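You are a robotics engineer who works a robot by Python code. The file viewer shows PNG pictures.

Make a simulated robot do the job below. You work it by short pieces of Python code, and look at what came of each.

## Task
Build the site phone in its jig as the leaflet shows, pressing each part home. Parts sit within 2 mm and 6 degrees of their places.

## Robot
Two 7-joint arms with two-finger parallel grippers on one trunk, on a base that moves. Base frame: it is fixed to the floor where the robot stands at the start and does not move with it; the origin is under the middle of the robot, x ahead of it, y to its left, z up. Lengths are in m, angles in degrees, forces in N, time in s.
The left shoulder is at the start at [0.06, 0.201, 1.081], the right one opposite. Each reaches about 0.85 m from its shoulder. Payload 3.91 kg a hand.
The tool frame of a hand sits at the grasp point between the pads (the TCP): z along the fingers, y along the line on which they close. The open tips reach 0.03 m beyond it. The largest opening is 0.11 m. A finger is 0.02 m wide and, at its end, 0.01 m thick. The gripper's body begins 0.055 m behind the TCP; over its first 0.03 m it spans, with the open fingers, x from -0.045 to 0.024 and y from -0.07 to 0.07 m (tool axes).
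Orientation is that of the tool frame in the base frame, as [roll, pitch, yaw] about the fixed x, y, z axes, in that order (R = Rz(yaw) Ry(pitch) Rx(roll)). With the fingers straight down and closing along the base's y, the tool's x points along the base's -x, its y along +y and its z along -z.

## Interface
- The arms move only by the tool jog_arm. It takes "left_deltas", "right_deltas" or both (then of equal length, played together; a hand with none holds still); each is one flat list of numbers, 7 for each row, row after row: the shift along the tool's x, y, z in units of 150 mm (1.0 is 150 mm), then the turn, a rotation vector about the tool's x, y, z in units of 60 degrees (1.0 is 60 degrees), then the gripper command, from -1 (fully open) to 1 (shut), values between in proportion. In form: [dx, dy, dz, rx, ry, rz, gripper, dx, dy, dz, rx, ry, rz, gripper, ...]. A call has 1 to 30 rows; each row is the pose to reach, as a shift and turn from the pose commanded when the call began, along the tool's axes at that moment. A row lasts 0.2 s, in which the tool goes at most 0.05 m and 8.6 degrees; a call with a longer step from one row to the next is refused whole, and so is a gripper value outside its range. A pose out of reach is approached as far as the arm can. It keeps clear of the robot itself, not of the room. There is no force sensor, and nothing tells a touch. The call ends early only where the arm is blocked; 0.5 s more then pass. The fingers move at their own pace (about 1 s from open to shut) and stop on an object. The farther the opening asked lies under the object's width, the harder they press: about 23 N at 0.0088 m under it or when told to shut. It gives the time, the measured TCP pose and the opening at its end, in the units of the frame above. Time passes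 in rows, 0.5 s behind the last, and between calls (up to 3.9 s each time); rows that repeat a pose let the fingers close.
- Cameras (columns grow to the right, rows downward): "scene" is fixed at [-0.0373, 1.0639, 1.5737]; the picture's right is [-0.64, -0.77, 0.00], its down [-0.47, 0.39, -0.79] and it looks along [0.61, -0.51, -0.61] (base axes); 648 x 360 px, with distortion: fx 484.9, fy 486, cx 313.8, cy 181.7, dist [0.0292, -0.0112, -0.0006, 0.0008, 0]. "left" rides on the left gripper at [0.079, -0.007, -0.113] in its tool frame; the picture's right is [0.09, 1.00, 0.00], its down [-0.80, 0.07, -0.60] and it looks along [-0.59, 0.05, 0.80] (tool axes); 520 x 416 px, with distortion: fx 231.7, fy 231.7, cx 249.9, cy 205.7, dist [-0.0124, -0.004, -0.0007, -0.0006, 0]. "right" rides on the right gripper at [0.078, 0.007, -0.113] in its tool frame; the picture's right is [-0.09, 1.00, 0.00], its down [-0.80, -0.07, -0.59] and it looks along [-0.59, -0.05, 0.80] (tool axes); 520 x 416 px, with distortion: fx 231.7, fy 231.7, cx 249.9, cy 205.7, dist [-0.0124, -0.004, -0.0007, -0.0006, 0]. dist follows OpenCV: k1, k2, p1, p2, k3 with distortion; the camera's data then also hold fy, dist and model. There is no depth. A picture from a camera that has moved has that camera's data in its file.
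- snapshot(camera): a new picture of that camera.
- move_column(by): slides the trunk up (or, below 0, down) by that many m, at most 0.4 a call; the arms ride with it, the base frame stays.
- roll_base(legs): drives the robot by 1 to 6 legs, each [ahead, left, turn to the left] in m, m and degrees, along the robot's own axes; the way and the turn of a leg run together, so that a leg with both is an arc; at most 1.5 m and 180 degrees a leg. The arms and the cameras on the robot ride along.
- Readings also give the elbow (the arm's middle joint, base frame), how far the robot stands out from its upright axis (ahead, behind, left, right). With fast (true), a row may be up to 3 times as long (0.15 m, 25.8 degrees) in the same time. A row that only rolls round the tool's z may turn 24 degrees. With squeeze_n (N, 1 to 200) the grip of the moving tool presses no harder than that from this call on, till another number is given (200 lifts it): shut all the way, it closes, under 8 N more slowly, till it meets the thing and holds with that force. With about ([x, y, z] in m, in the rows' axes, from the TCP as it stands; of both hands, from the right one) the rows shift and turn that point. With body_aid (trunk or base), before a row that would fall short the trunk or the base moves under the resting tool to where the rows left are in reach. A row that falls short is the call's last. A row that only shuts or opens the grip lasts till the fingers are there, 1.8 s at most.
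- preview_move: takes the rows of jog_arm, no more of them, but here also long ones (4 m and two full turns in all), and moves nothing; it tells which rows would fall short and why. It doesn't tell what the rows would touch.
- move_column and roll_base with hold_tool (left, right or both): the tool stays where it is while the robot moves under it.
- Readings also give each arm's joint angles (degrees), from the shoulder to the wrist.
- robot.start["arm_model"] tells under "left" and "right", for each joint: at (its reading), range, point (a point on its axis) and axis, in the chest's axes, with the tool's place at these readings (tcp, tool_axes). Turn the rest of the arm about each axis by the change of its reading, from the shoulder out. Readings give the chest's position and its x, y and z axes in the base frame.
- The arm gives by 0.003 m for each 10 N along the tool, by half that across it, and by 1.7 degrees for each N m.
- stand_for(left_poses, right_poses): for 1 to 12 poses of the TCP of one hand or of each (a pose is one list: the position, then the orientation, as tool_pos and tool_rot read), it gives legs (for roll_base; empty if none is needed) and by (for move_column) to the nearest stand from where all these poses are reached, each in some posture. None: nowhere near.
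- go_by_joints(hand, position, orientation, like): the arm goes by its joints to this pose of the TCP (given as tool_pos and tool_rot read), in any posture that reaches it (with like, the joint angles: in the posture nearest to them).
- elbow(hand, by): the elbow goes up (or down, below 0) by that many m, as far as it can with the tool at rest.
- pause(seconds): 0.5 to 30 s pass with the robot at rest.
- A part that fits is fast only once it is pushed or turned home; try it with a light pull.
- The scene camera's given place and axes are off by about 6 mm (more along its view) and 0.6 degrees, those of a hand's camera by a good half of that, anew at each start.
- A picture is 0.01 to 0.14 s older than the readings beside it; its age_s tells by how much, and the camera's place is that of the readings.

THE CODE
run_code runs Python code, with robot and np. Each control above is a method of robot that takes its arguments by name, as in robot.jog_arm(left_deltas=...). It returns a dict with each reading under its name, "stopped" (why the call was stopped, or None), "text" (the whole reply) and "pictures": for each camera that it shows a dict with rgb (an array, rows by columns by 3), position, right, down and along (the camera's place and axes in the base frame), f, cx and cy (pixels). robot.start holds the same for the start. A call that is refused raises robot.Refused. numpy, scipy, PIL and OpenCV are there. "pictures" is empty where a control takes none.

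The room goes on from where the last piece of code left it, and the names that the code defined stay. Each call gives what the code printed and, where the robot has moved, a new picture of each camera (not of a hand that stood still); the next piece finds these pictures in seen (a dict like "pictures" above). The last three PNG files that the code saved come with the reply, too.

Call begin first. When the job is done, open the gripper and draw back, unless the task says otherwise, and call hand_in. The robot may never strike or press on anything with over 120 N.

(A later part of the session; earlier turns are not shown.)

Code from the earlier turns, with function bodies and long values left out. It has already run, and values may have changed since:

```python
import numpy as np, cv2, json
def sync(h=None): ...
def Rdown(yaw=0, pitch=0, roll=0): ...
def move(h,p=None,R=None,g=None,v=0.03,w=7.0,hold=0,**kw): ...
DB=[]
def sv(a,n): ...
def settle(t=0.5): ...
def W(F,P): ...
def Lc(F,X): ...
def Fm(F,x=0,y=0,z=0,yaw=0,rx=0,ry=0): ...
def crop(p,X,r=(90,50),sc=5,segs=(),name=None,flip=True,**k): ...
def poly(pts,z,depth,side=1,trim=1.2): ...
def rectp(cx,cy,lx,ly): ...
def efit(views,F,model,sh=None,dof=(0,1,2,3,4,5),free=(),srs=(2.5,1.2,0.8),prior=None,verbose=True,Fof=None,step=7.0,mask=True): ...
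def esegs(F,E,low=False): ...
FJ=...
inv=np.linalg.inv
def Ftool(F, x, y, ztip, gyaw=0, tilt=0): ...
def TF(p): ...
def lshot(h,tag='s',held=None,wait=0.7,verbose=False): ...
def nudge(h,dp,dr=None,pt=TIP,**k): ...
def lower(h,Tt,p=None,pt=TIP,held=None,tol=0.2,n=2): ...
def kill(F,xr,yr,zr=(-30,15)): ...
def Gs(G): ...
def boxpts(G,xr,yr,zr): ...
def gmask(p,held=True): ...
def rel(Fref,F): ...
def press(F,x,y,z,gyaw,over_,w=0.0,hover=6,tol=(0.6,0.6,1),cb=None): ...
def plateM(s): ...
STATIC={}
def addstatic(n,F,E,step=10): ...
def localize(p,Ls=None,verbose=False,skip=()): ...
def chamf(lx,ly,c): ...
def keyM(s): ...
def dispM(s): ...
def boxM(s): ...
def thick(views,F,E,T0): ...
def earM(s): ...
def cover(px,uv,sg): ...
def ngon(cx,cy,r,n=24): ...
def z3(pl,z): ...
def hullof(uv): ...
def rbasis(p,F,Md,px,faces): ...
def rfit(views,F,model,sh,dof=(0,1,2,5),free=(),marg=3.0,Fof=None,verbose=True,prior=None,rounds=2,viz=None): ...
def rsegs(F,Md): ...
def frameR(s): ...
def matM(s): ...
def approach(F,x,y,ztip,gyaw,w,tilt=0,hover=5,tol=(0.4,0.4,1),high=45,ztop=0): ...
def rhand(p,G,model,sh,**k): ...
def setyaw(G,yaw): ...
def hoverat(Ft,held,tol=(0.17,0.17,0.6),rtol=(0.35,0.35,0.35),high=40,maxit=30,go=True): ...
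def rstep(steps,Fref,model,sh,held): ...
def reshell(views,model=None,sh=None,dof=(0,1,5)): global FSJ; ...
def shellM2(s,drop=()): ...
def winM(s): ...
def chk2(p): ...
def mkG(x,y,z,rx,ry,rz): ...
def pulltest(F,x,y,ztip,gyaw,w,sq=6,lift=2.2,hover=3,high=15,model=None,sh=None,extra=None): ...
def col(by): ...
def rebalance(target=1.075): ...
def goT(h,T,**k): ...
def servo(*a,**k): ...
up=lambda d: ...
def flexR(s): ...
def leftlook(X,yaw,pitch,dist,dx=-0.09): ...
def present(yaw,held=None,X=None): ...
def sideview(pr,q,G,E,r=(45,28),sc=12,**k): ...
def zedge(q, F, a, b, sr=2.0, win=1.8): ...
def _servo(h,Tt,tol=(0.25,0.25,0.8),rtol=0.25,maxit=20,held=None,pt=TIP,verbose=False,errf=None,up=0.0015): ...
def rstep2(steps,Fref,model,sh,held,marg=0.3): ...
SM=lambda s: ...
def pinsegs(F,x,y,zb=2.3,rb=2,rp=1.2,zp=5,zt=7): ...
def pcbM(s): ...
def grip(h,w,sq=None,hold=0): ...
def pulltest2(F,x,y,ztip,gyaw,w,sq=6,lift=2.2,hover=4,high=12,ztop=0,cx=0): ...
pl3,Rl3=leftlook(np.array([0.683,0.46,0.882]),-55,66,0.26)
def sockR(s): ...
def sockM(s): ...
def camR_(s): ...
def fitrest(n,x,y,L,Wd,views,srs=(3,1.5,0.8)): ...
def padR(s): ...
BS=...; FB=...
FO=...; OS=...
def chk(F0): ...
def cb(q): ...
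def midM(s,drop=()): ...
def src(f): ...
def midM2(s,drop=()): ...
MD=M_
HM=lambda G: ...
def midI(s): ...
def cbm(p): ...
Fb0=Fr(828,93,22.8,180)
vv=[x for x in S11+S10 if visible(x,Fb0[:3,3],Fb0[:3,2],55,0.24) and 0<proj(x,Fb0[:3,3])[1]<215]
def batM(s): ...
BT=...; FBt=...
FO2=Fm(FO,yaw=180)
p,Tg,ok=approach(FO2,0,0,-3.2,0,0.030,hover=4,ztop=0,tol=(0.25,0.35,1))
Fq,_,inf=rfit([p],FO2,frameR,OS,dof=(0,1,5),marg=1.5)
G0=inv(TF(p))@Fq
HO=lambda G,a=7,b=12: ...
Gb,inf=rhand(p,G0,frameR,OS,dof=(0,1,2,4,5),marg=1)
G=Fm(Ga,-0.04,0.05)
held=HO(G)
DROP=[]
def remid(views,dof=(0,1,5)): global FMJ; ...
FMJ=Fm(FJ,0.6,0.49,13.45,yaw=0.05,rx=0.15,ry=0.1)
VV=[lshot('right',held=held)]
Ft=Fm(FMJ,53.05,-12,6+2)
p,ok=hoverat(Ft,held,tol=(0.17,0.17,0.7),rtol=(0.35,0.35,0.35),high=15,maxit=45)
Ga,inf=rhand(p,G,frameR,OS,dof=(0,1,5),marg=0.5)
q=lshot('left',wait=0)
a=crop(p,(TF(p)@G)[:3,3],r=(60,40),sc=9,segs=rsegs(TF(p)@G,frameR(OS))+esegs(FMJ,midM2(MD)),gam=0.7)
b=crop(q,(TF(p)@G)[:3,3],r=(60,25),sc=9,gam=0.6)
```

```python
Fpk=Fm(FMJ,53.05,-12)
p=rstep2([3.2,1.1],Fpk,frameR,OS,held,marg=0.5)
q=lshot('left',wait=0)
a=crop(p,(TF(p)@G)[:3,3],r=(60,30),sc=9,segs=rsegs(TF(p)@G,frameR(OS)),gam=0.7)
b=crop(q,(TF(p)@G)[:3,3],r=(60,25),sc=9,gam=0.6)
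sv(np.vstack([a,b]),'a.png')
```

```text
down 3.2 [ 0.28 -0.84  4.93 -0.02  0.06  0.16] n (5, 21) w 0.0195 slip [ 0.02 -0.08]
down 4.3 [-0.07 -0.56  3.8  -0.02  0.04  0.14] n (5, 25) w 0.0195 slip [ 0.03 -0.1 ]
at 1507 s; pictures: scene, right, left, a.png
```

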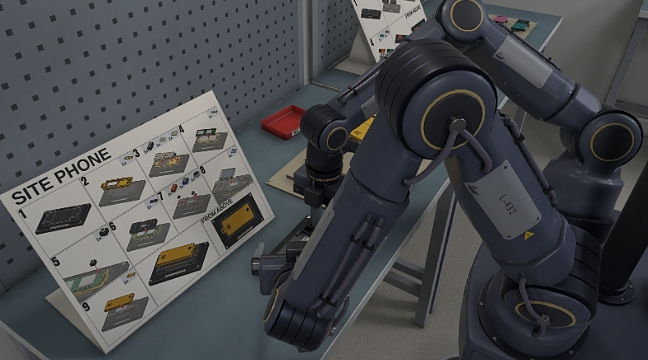

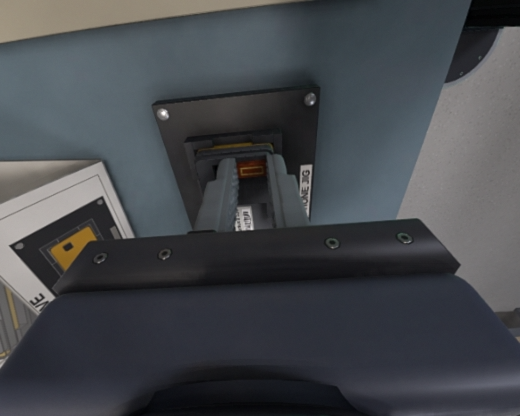

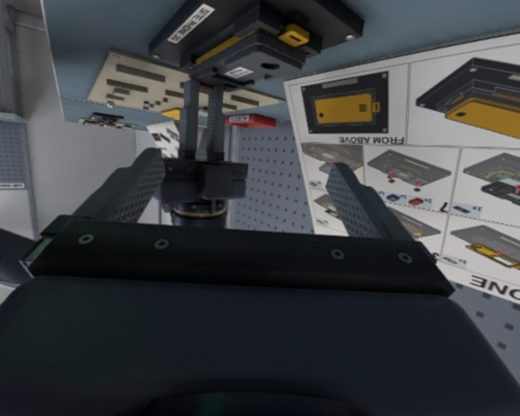

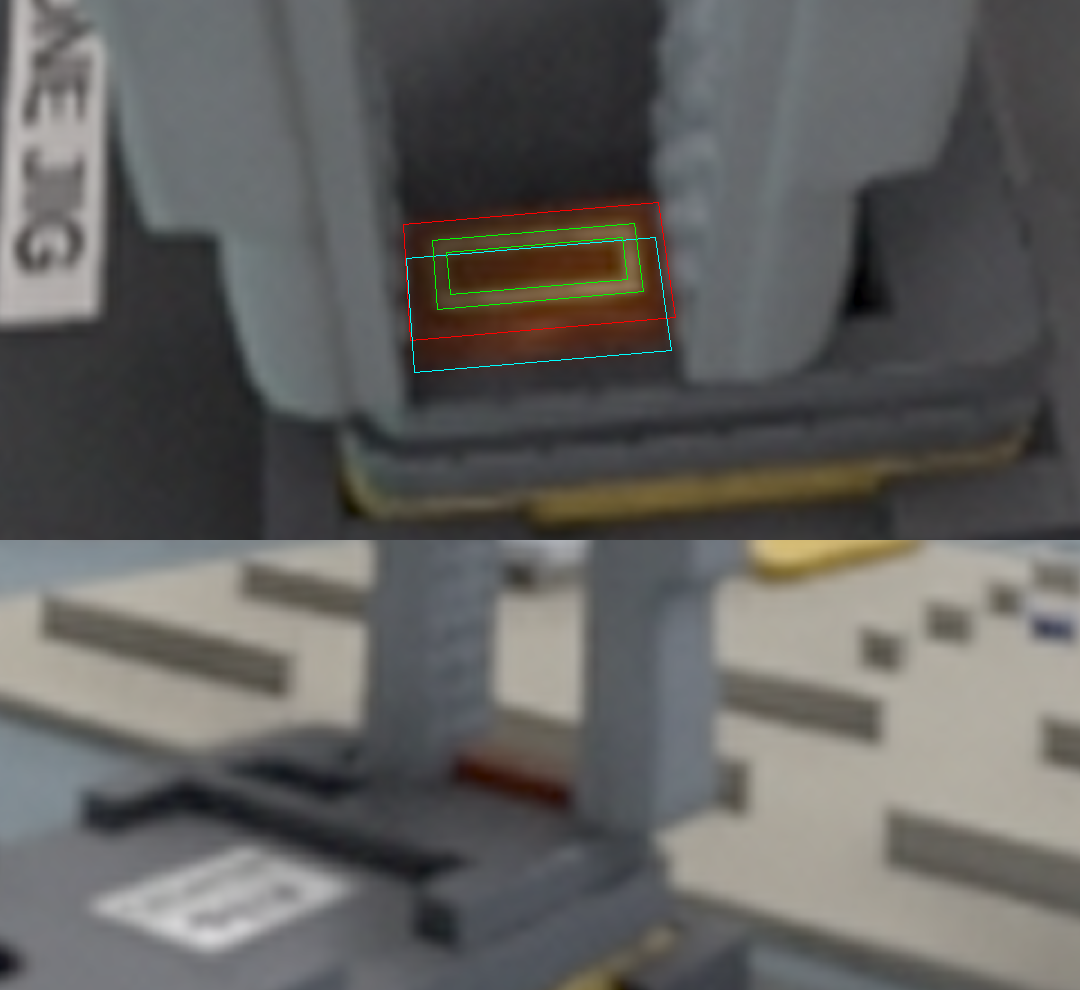

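```python
p=rstep2([0.7],Fpk,frameR,OS,held,marg=0.5)
print(grip('right',0.026)); col(0.012)
p=lshot('right'); q=lshot('left',wait=0); DROP=['or']
nudge('right',np.array([0,0,0.012]),v=0.012,g=0.07); settle(1.0); p2=lshot('right')
remid([p,p2])
FOJ,_,inf=rfit([p,p2,q],Fm(FMJ,53.05,-12,1.5),frameR,OS,dof=(0,1,2,5),marg=1.5); print(np.round(rel(FMJ,FOJ),2))
a=crop(p2,FOJ[:3,3],r=(60,30),sc=9,gam=0.7)
b=crop(lshot('left',wait=0),FOJ[:3,3],r=(60,25),sc=9,gam=0.6)
sv(np.vstack([a,b]),'a.png')
```

```text
down 0.7 [ 0.21  0.02  3.15 -0.02  0.08  0.12] n (5, 27) w 0.0195 slip [ 0.02 -0.09]
0.0254
mid in jig [ 0.44 -0.51 13.45  0.15  0.1  -0.23] n 54 med 0.16
u 669.83 v 396.69 z 38.39 yaw -1.04 rx 0.15 ry 0.10 | views 3 rms 3.5 sd [0.09 0.05 0.19 0.35] {}
[ 52.8  -12.02   0.62   0.     0.    -0.32]
at 1514 s; pictures: scene, right, left, a.png
```

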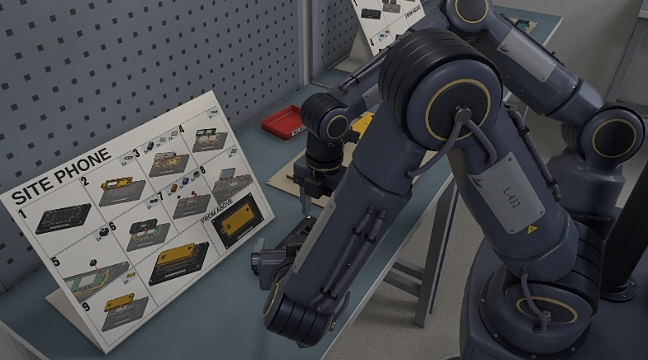

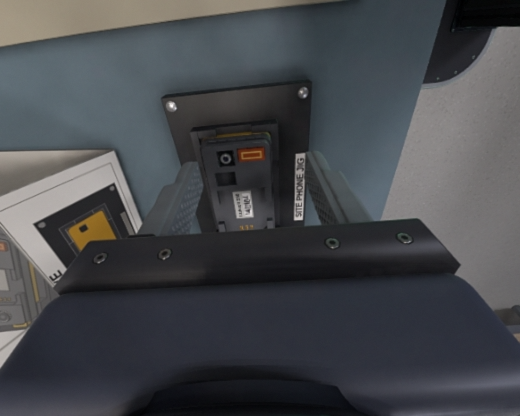

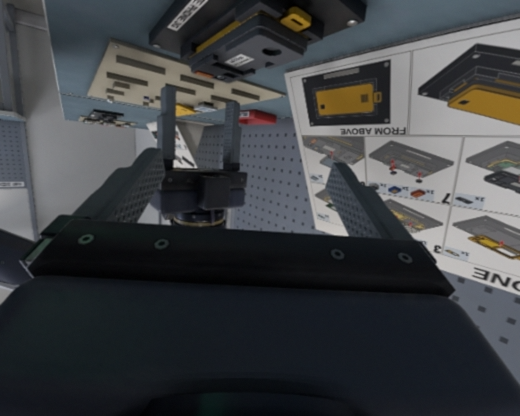

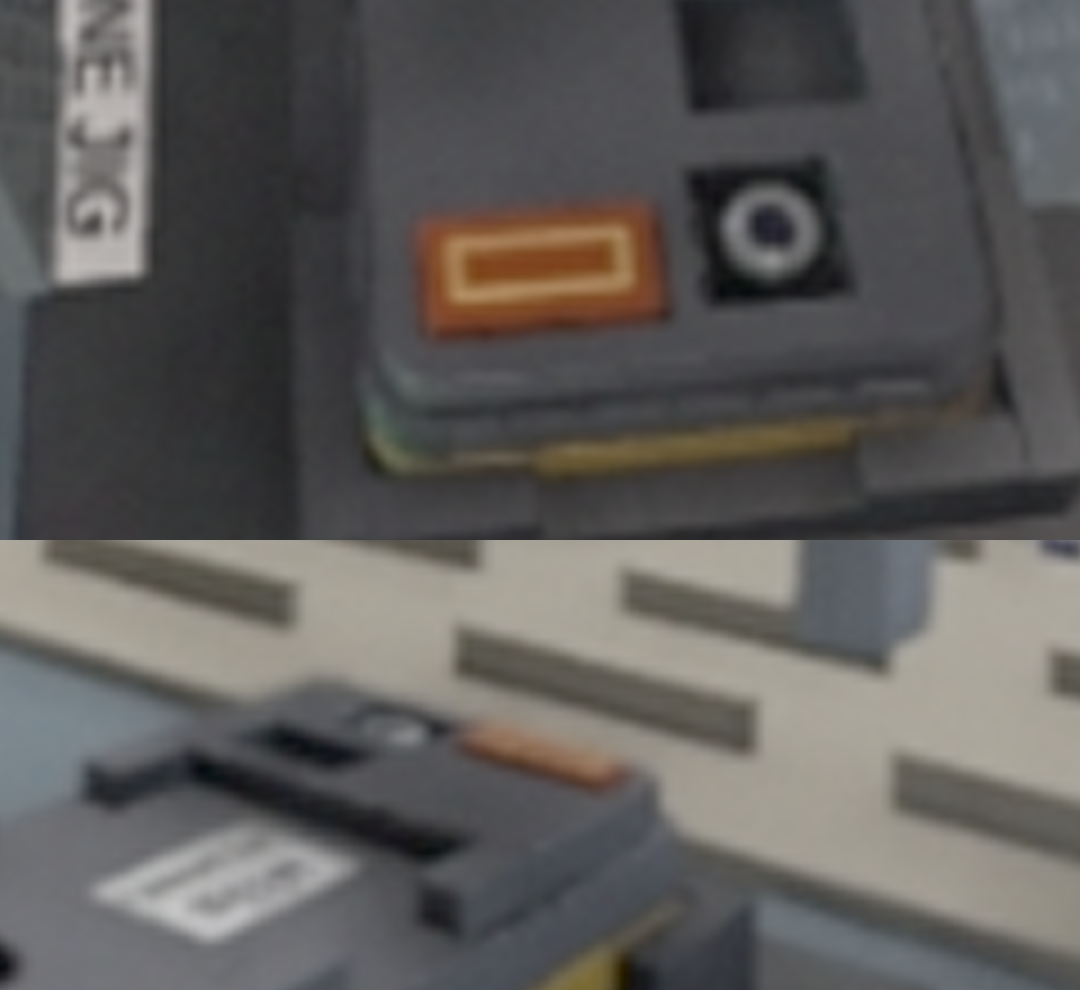

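```python
move('right',g=0.0,squeeze_n=20,hold=3); settle(1.0)
p=press(FMJ,52.9,-12,1.5-0.4,0,[0.5,3,7,12])
col(0.012); nudge('right',np.array([0,0,0.012]),v=0.012,g=0.07); settle(1.0); p2=lshot('right'); q=lshot('left',wait=0)
remid([p2])
FOJ,_,inf=rfit([p2,q],Fm(FMJ,53.05,-12,1.2),frameR,OS,dof=(0,1,2,5),marg=1.5); print(np.round(rel(FMJ,FOJ),2))
a=crop(p2,FOJ[:3,3],r=(60,30),sc=9,gam=0.7)
b=crop(q,FOJ[:3,3],r=(60,25),sc=9,gam=0.6)
sv(np.vstack([a,b]),'a.png')
```

```text
resync [-1.4 -4.5 -1.1]
servo True its 1 n (14, 42) med 0.15 first [-0.75  1.61  1.78 -0.04  0.26 -0.09] last [-0.33 -0.1  -0.71 -0.11  0.26 -0.09] sd 
 aim 0.5 under: tip [ 52.44 -11.48   1.35] force ~3 N n (11, 40) tilt [-0.16  0.03 -0.1 ]
 aim 3.0 under: tip [ 52.12 -11.33   1.17] force ~10 N n (12, 41) tilt [-0.15  0.01 -0.12]
 aim 7.0 under: tip [ 51.98 -11.22   0.86] force ~23 N n (12, 41) tilt [-0.04 -0.26 -0.12]
 aim 12.0 under: tip [ 51.67 -11.06   0.54] force ~38 N n (13, 42) tilt [ 0.06 -0.33 -0.04]
mid in jig [-0.14 -0.03 13.45  0.15  0.1  -0.01] n 48 med 0.14
u 670.54 v 397.27 z 38.39 yaw -1.03 rx 0.15 ry 0.10 | views 2 rms 3.8 sd [0.07 0.07 0.14 0.52] {}
[ 52.75 -12.     0.61   0.     0.    -0.53]
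at 1532 s; pictures: scene, right, left, a.png
```

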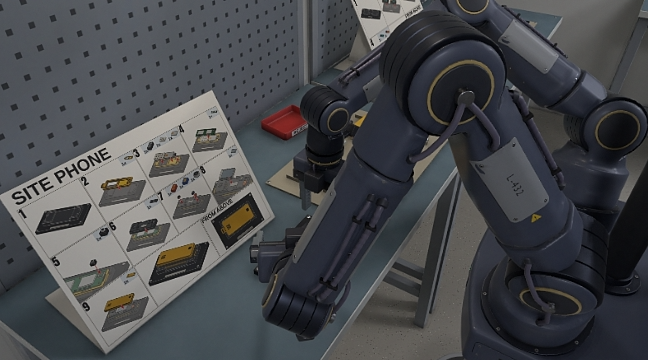

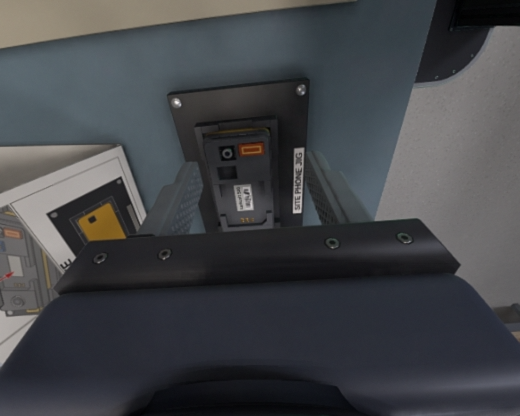

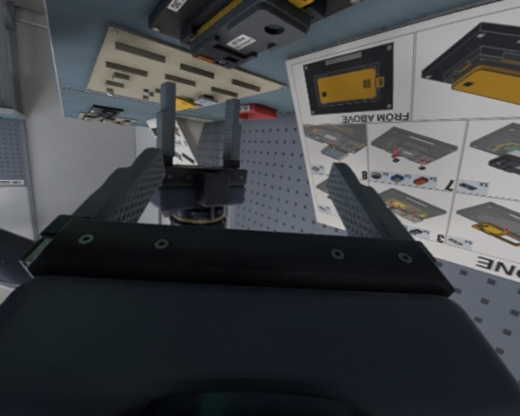

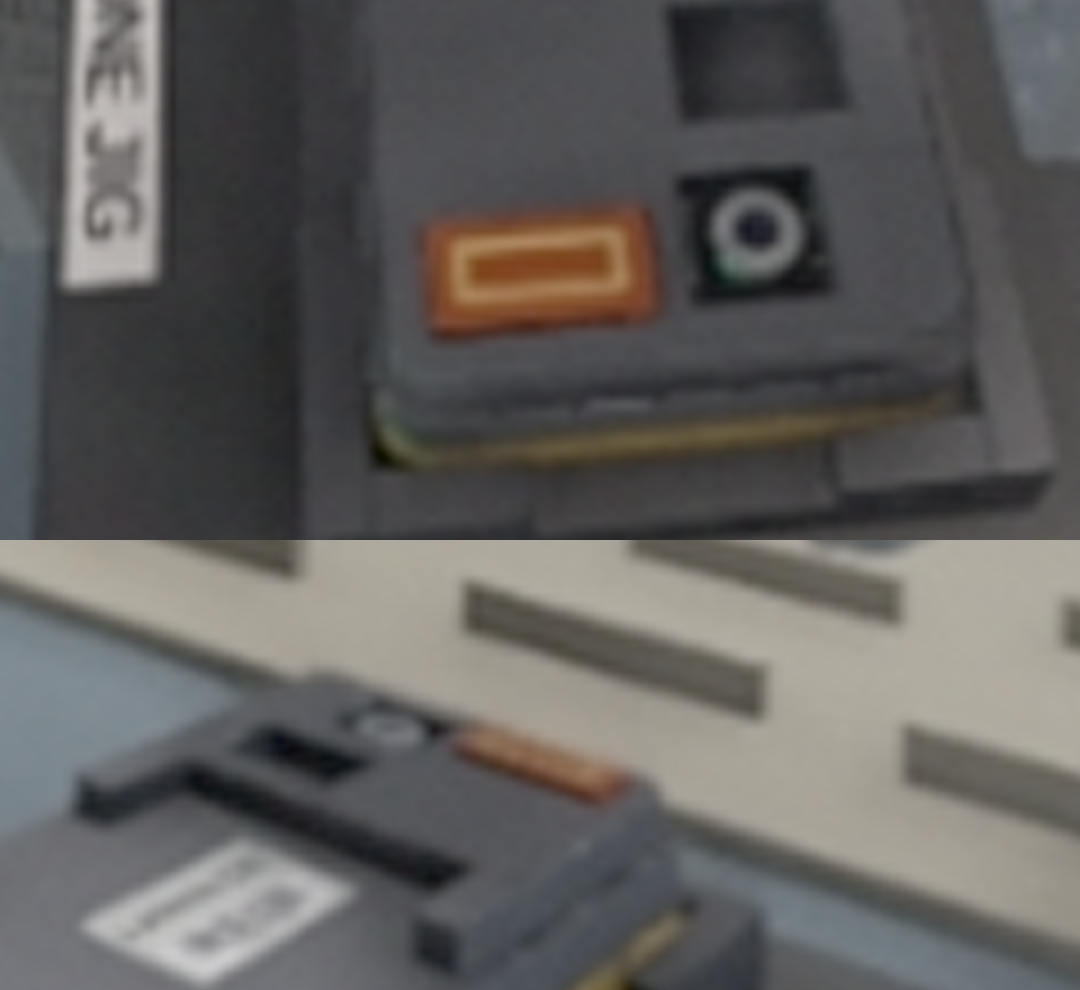

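```python
FB2=Fm(FB,yaw=180)
for k in ('p40','p95','p150','r1','r2','s1','s2'):
    F,C=STATIC[k]; P_=Lc(FB2,W(F,np.vstack([C[0],C[1]]))); print(k,np.round(P_.min(0),1),np.round(P_.max(0),1))
nudge('right',np.array([0,0,0.03]),v=0.02)
move('right',[0.70,0.2,0.98],Rdown(20),v=0.025,g=0.026); rebalance()
goT('right',Ftool(FB2,0,0,25,0),v=0.02); p=lshot('right'); print(p['nlm'])
Fq,_,inf=rfit([p],FB2,padR,BS,dof=(0,1,5)); print(np.round(rel(FB2,Fq),2))
crop(p,FB2[:3,3],r=(100,70),sc=6,segs=rsegs(Fq,padR(BS)),name='a.png',gam=0.8);
```

```text
p40 [-30.3 -33.7   3.9] [-19.1 -22.6   3.9]
p95 [-17.2  19.    3.8] [-6.4 31.7  3.8]
p150 [-6.1 73.8  3.8] [ 8.4 83.9  3.8]
r1 [ -98.4 -239.3    4.1] [ -44.4 -222.3    4.1]
r2 [ -82.2 -165.1    3.9] [ -28.3 -148.1    3.9]
s1 [ -24.4 -266.8    4. ] [  39.3 -247.5    4. ]
s2 [  -1.4 -165.5    4. ] [  44.8 -150.2    4. ]
(2, 72)
u 697.91 v 21.34 z 12.08 yaw -77.18 rx 0.00 ry 0.00 | views 1 rms 6.2 sd [0.05 0.07 0.6 ] {}
[-0.01  0.11  0.    0.    0.   -0.25]
at 1541 s; pictures: scene, right, left, a.png
```

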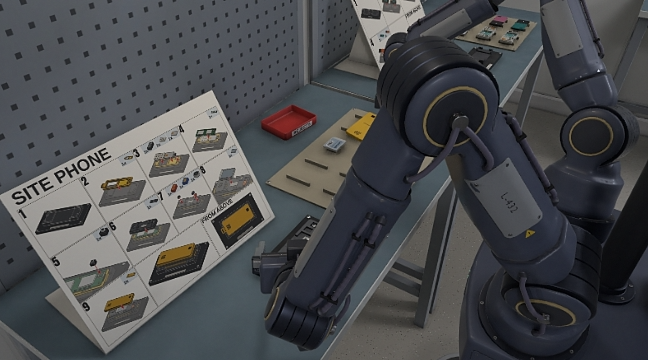

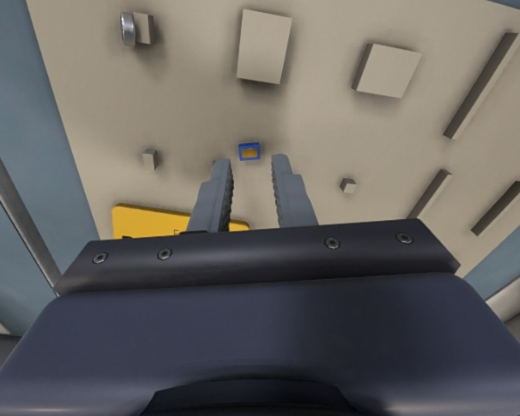

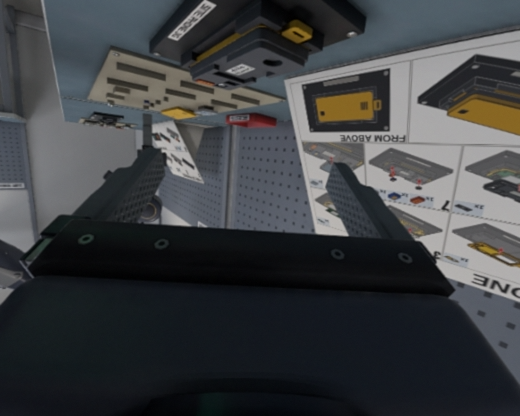

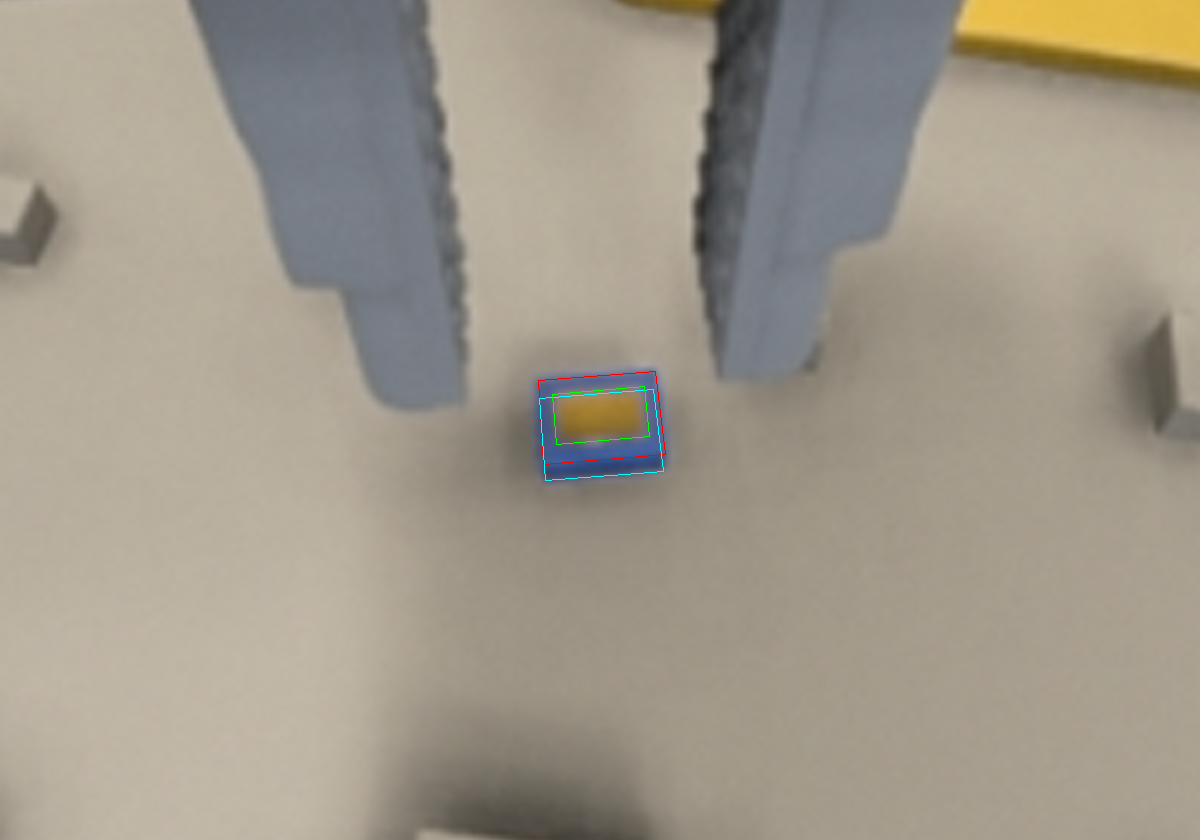

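```python
FB2=Fq
p,Tg,ok=approach(FB2,0,0,-3.2,-90,0.019,hover=5.5,ztop=0,tol=(0.3,0.3,1),high=15)
Fq,_,inf=rfit([p],FB2,padR,BS,dof=(0,1,5),marg=1.5); print(np.round(rel(FB2,Fq),2))
STATIC.pop('blue',None)
p=lower('right',Tg,p)
Fq,_,inf=rfit([p],FB2,padR,BS,dof=(0,1,5),marg=1.5); G0=inv(TF(p))@Fq; print(Gs(G0))
print('killed',kill(FB2,(-9,9),(-11,11),(-8,3)))
print(grip('right',0.0,8))
p=lshot('right',held=HO(G0,8,10)); Ga,inf=rhand(p,G0,padR,BS,dof=(0,1,5),marg=0.5); print('closed',np.round(rel(G0,Ga),2))
col(0.01); nudge('right',np.array([0,0,0.035]),v=0.012)
p=lshot('right',held=HO(G0,8,10)); Ga,inf=rhand(p,G0,padR,BS,dof=(0,1,5),marg=0.5); print('lifted',np.round(rel(G0,Ga),2),p['w'])
crop(p,(TF(p)@Ga)[:3,3],r=(50,35),sc=10,segs=rsegs(TF(p)@Ga,padR(BS)),name='a.png',gam=0.8);
```

```text
servo True its 0 n (2, 34) med 0.09 first [-0.35 -0.97 -0.25 -0.31  0.07 -0.07] last [-0.35 -0.97 -0.25 -0.31  0.07 -0.07] sd 
servo True its 13 n (2, 33) med 0.11 first [ 0.08 -1.28  0.18 -0.35  0.08 -0.06] last [-0.11  0.11  0.99  0.13  0.2  -0.06] sd [0.54 0.5  0.41 0.2  0.14 0.  ]
u 697.87 v 21.56 z 12.08 yaw -77.06 rx 0.00 ry 0.00 | views 1 rms 6.7 sd [0.03 0.04 0.38] {}
[-0.01 -0.22  0.    0.    0.    0.11]
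lowered: err [ 0.09  0.15 -0.37] [ 0.14  0.2  -0.08] n (2, 31)
u 697.91 v 21.49 z 12.08 yaw -77.26 rx 0.00 ry 0.00 | views 1 rms 6.7 sd [0.03 0.04 0.38] {}
in tool: [ 0.27  0.16 27.17] rot [ -0.18   0.17 -89.84]
killed 1
0.0116
u 697.75 v 20.67 z 12.39 yaw -76.55 rx -0.25 ry -0.31 | views 1 rms 6.5 sd [0.03 0.05 0.41] {}
closed [ 0.11  0.5  -0.    0.    0.    0.74]
u 697.81 v 20.70 z 57.00 yaw -76.51 rx -0.22 ry -0.31 | views 1 rms 6.8 sd [0.03 0.04 0.4 ] {}
lifted [ 0.12  0.48 -0.    0.    0.    0.78] 0.0116
at 1574 s; pictures: scene, right, a.png
```

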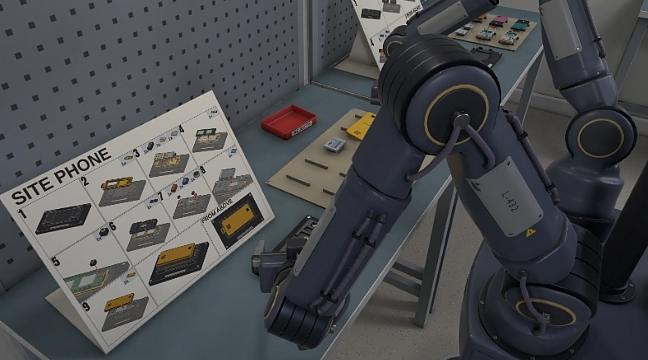

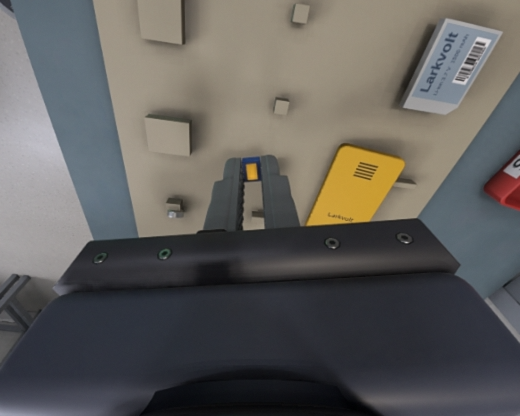

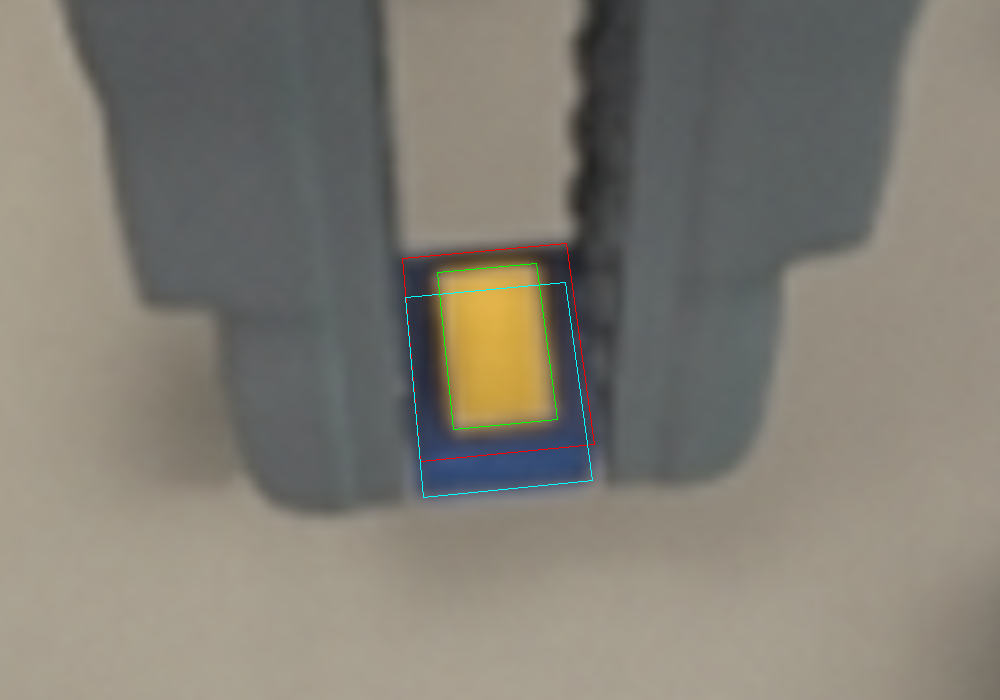

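```python
G=Fm(G0,0.14,0.3,0.3,yaw=0.1); print(Gs(G)); held=HO(G,8,10)
move('right',[0.70,0.25,0.97],Rdown(0),v=0.025); rebalance()
goT('right',Fm(FMJ,32.95,11.03,6+22)@inv(G),v=0.02); 
p=lshot('right',held=held); q=lshot('left',wait=0); remid([p])
Fq=TF(p)@G
a=crop(p,Fq[:3,3],r=(120,60),sc=4,segs=rsegs(Fq,padR(BS))+esegs(FMJ,midM2(MD)),gam=0.7)
b=crop(q,Fq[:3,3],r=(30,18),sc=16,gam=0.6,segs=rsegs(Fq,padR(BS)))
sv(np.vstack([a,b]),'a.png')
```

```text
in tool: [-0.03  0.02 26.87] rot [ -0.18   0.17 -89.94]
mid in jig [-0.09  0.11 13.45  0.15  0.1   0.17] n 72 med 0.10
at 1580 s; pictures: scene, right, a.png
```

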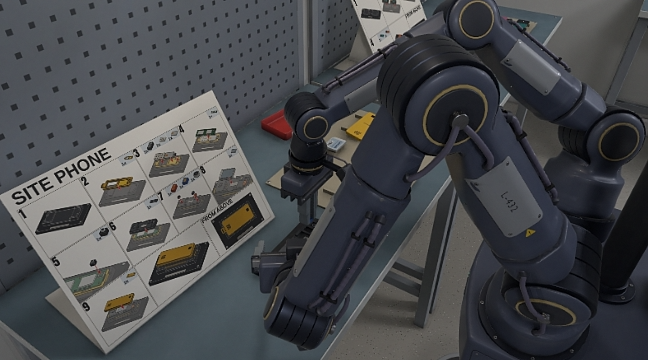

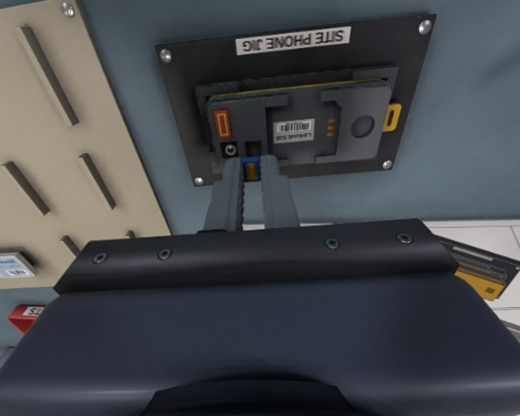

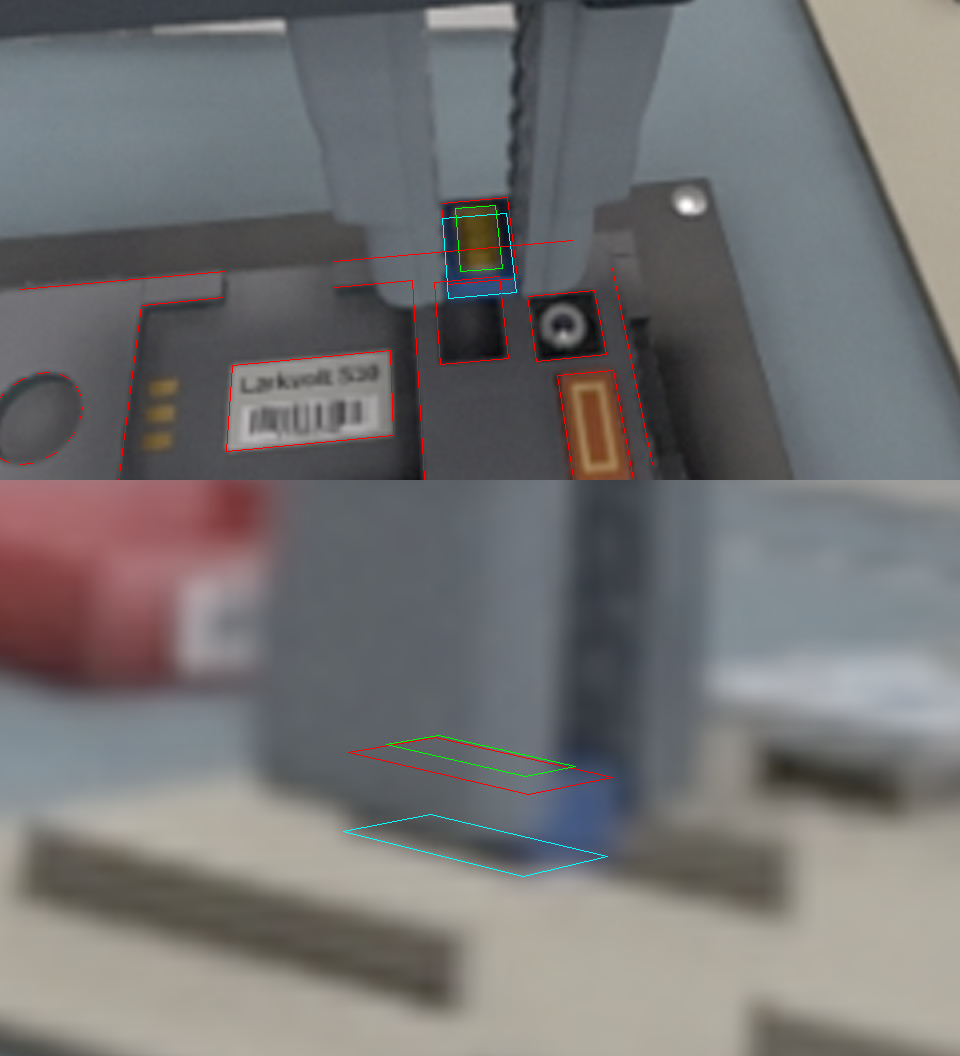

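```python
Fpk=Fm(FMJ,32.95,11.03)
p,ok=hoverat(Fm(Fpk,z=6+1.8),held,tol=(0.17,0.17,0.6),rtol=(0.35,0.35,0.35),high=12,maxit=45)
e=rel(Fpk,TF(p)@G); print(np.round(e,2))
if ok:
    p=rstep2([e[2]-4.4],Fpk,padR,BS,held,marg=0.5)
q=lshot('left',wait=0)
a=crop(p,(TF(p)@G)[:3,3],r=(60,30),sc=9,segs=rsegs(TF(p)@G,padR(BS))+esegs(FMJ,midM2(MD)),gam=0.7)
b=crop(q,(TF(p)@G)[:3,3],r=(60,25),sc=9,gam=0.6)
sv(np.vstack([a,b]),'a.png')
```

```text
servo True its 1 n (19, 143) med 0.11 first [-0.97  1.4   0.56 -0.09  0.2   0.35] last [-0.14  0.73 -0.28 -0.08  0.19  0.34] sd 
servo True its 10 n (19, 139) med 0.12 first [-0.26  0.02 -1.45 -0.09  0.19  0.33] last [ 0.15  0.07 -0.19 -0.02  0.18 -0.17] sd [0.24 0.59 0.54 0.02 0.01 0.14]
[ 0.07 -0.15  7.99  0.18  0.03  0.17]
down 3.6 [-0.22 -0.62  4.37  0.03 -0.06  0.13] n (19, 134) w 0.0116 slip [0.04 0.41]
at 1601 s; pictures: scene, right, left, a.png
```

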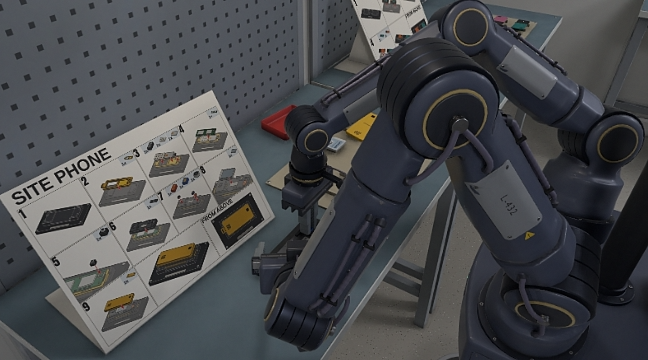

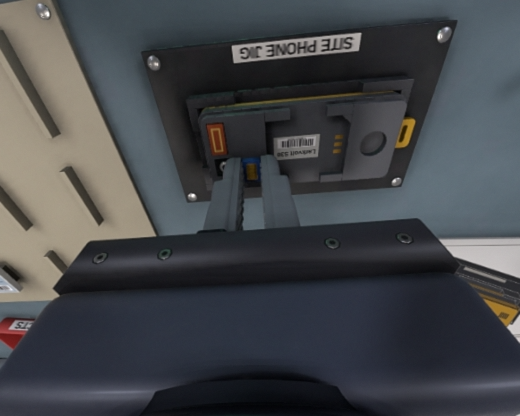

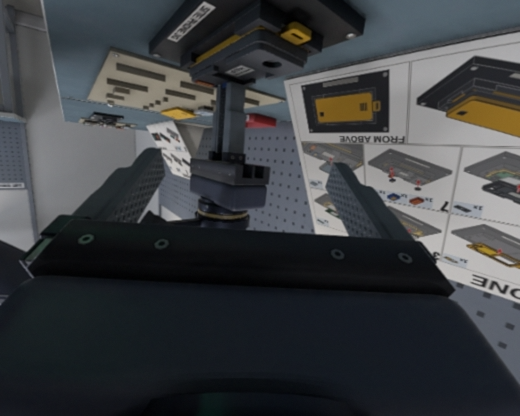

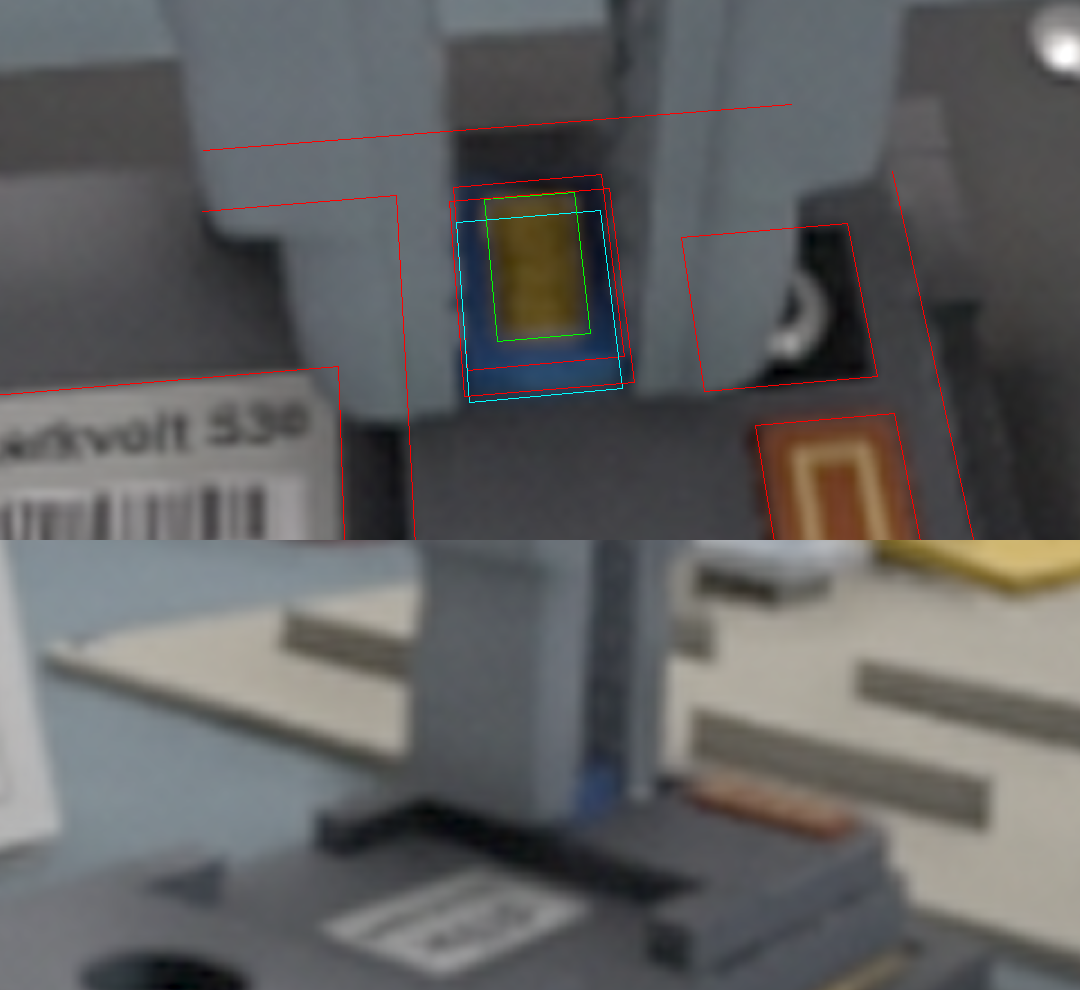

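```python
Gq,inf=rhand(p,G,padR,BS,dof=(0,1,3),marg=0.5); print(np.round(rel(G,Gq),2))
pprev=[x for x in DB if x['cam']=='right'][-2]
Gq0,inf=rhand(pprev,G,padR,BS,dof=(0,1,3),marg=0.5); print(np.round(rel(G,Gq0),2))
t=[crop(x,(TF(x)@G)[:3,3],r=(18,20),sc=14,gam=0.55) for x in (pprev,p)]
b=crop(q,(TF(p)@G)[:3,3],r=(36,15),sc=14,gam=0.6,segs=rsegs(TF(p)@G,padR(BS))[:1]+esegs(FMJ,midM2(MD)))
sv(np.vstack([np.hstack(t),b]),'a.png')
```

```text
u 693.43 v 416.99 z 42.24 yaw -0.20 rx -0.38 ry 0.04 | views 1 rms 5.6 sd [0.09 0.12 2.39] {}
[ 0.07  0.08 -0.   -0.56  0.    0.  ]
u 694.10 v 416.70 z 45.86 yaw -0.16 rx 0.15 ry 0.12 | views 1 rms 5.7 sd [0.1  0.13 2.18] {}
[ 0.06  0.29  0.   -0.18  0.    0.  ]
at 1601 s; pictures: a.png
```

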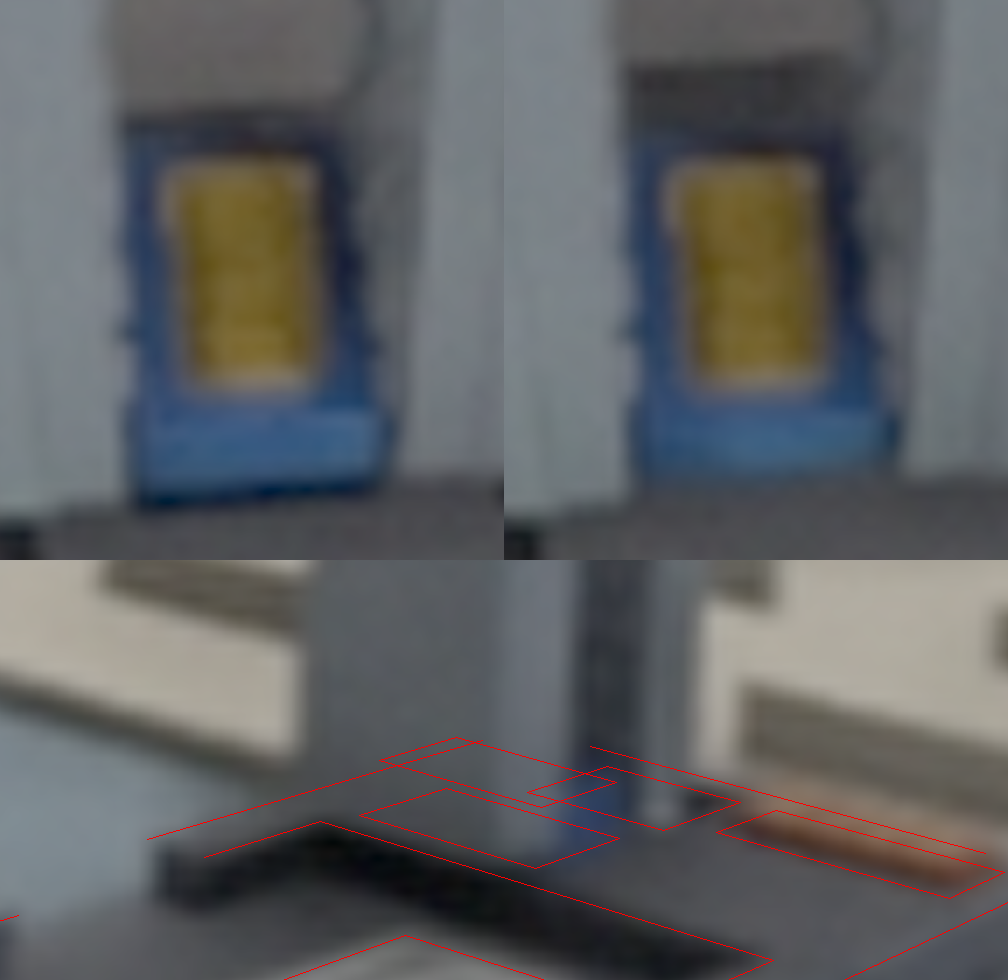

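```python
p=rstep2([1.0],Fpk,padR,BS,held,marg=0.5)
print(grip('right',0.018)); col(0.012); DROP=['or','blue']
nudge('right',np.array([0,0,0.012]),v=0.012,g=0.06); settle(1.0); p2=lshot('right'); q=lshot('left',wait=0)
remid([p2])
FBJ,_,inf=rfit([p2,q],Fm(FMJ,32.95,11.03,1.2),padR,BS,dof=(0,1,2,5),marg=1.5); print(np.round(rel(FMJ,FBJ),2))
a=crop(p2,FBJ[:3,3],r=(60,30),sc=9,gam=0.7)
b=crop(q,FBJ[:3,3],r=(60,25),sc=9,gam=0.6)
sv(np.vstack([a,b]),'a.png')
```

```text
down 1.0 [ 0.05  0.06  3.12 -0.02 -0.11  0.1 ] n (19, 135) w 0.0116 slip [0.03 0.41]
0.0186
mid in jig [-0.11 -0.08 13.45  0.15  0.1   0.13] n 74 med 0.12
u 693.13 v 416.94 z 40.38 yaw -0.59 rx 0.15 ry 0.10 | views 2 rms 4.7 sd [0.07 0.16 0.26 0.95] {}
[32.88 10.4   2.51  0.    0.   -0.23]
at 1607 s; pictures: scene, right, left, a.png
```

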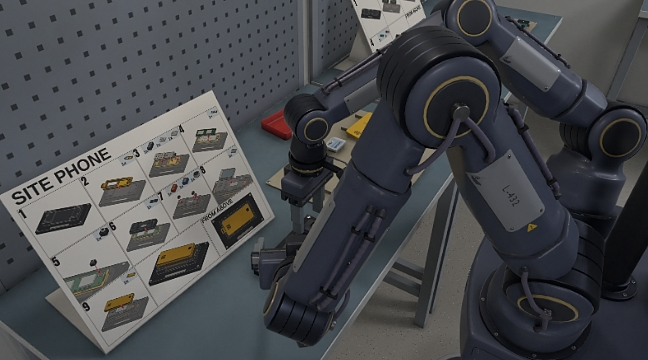

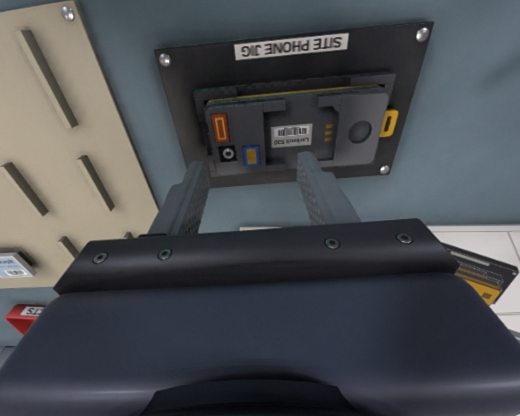

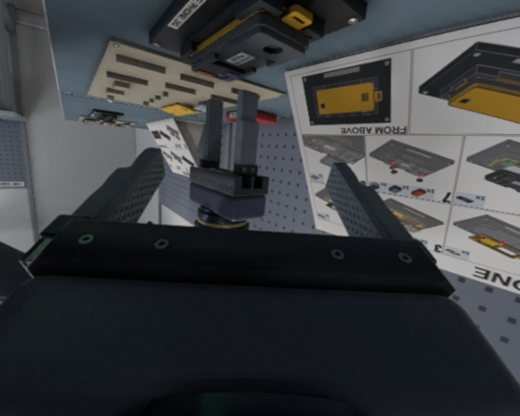

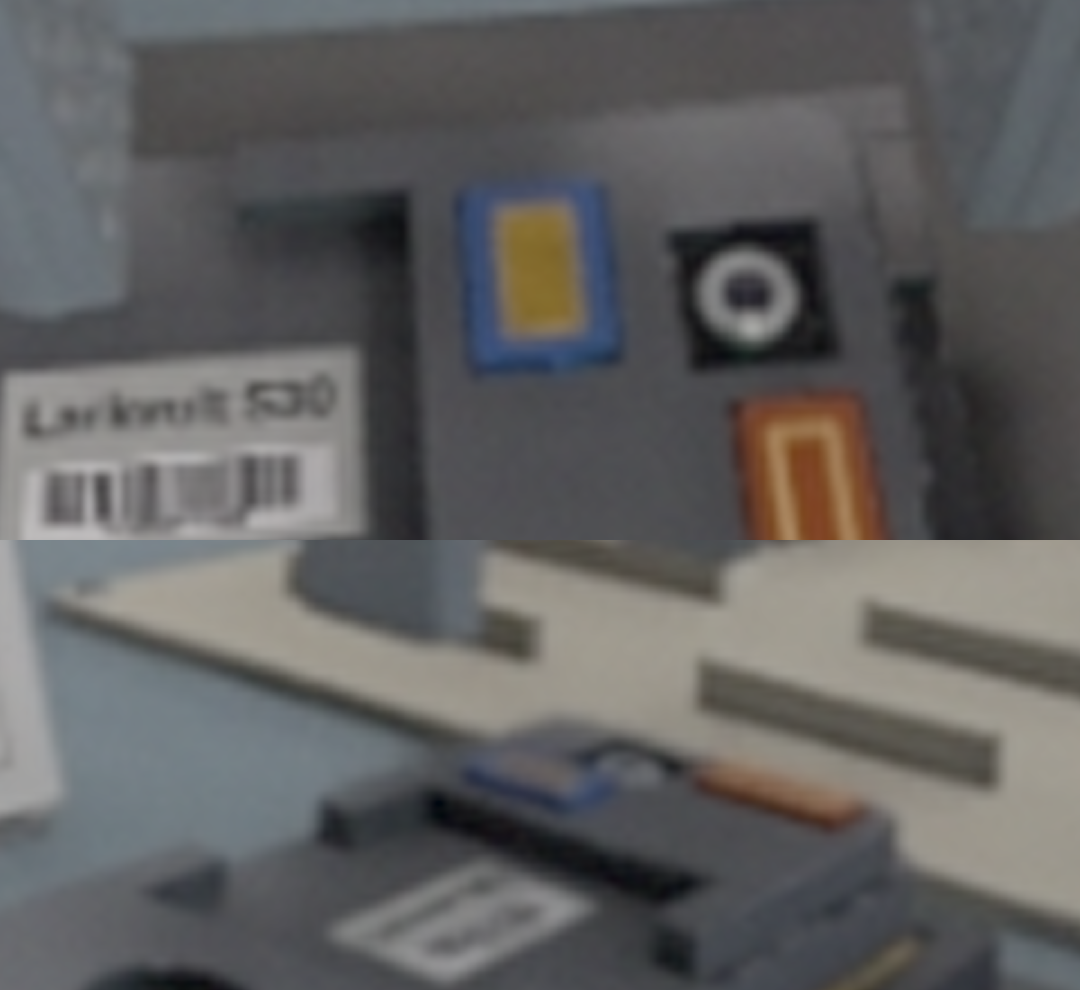

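```python
move('right',g=0.0,squeeze_n=20,hold=3); settle(1.0)
p=press(FMJ,32.9,11.0,1.5-0.4,-90,[0.5,3,7,12])
col(0.012); nudge('right',np.array([0,0,0.012]),v=0.012,g=0.07); settle(1.0); p2=lshot('right'); q=lshot('left',wait=0)
remid([p2])
FBJ,_,inf=rfit([p2,q],Fm(FMJ,32.95,11.03,1.2),padR,BS,dof=(0,1,2,5),marg=1.5); print(np.round(rel(FMJ,FBJ),2))
a=crop(p2,FBJ[:3,3],r=(60,30),sc=9,gam=0.7)
b=crop(q,FBJ[:3,3],r=(60,25),sc=9,gam=0.6)
sv(np.vstack([a,b]),'a.png')
```

```text
servo True its 2 n (20, 149) med 0.11 first [-1.37  1.35 -0.95  0.27  0.09  0.23] last [-0.03 -0.06 -0.44  0.27  0.09  0.24] sd 
 aim 0.5 under: tip [32.73 11.09  1.43] force ~3 N n (20, 136) tilt [ 0.2  -0.22  0.22]
 aim 3.0 under: tip [32.64 11.23  1.26] force ~11 N n (20, 139) tilt [ 0.32 -0.15  0.21]
 aim 7.0 under: tip [32.51 11.27  1.07] force ~23 N n (20, 140) tilt [ 0.21 -0.35  0.24]
 aim 12.0 under: tip [32.34 11.43  0.85] force ~39 N n (20, 139) tilt [ 0.13 -0.39  0.27]
mid in jig [ 0.04  0.39 13.45  0.15  0.1   0.24] n 76 med 0.10
u 693.64 v 416.77 z 40.51 yaw -0.69 rx 0.15 ry 0.10 | views 2 rms 5.0 sd [0.08 0.15 0.25 0.99] {}
[32.91 10.38  2.64  0.    0.   -0.43]
at 1626 s; pictures: scene, right, left, a.png
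```

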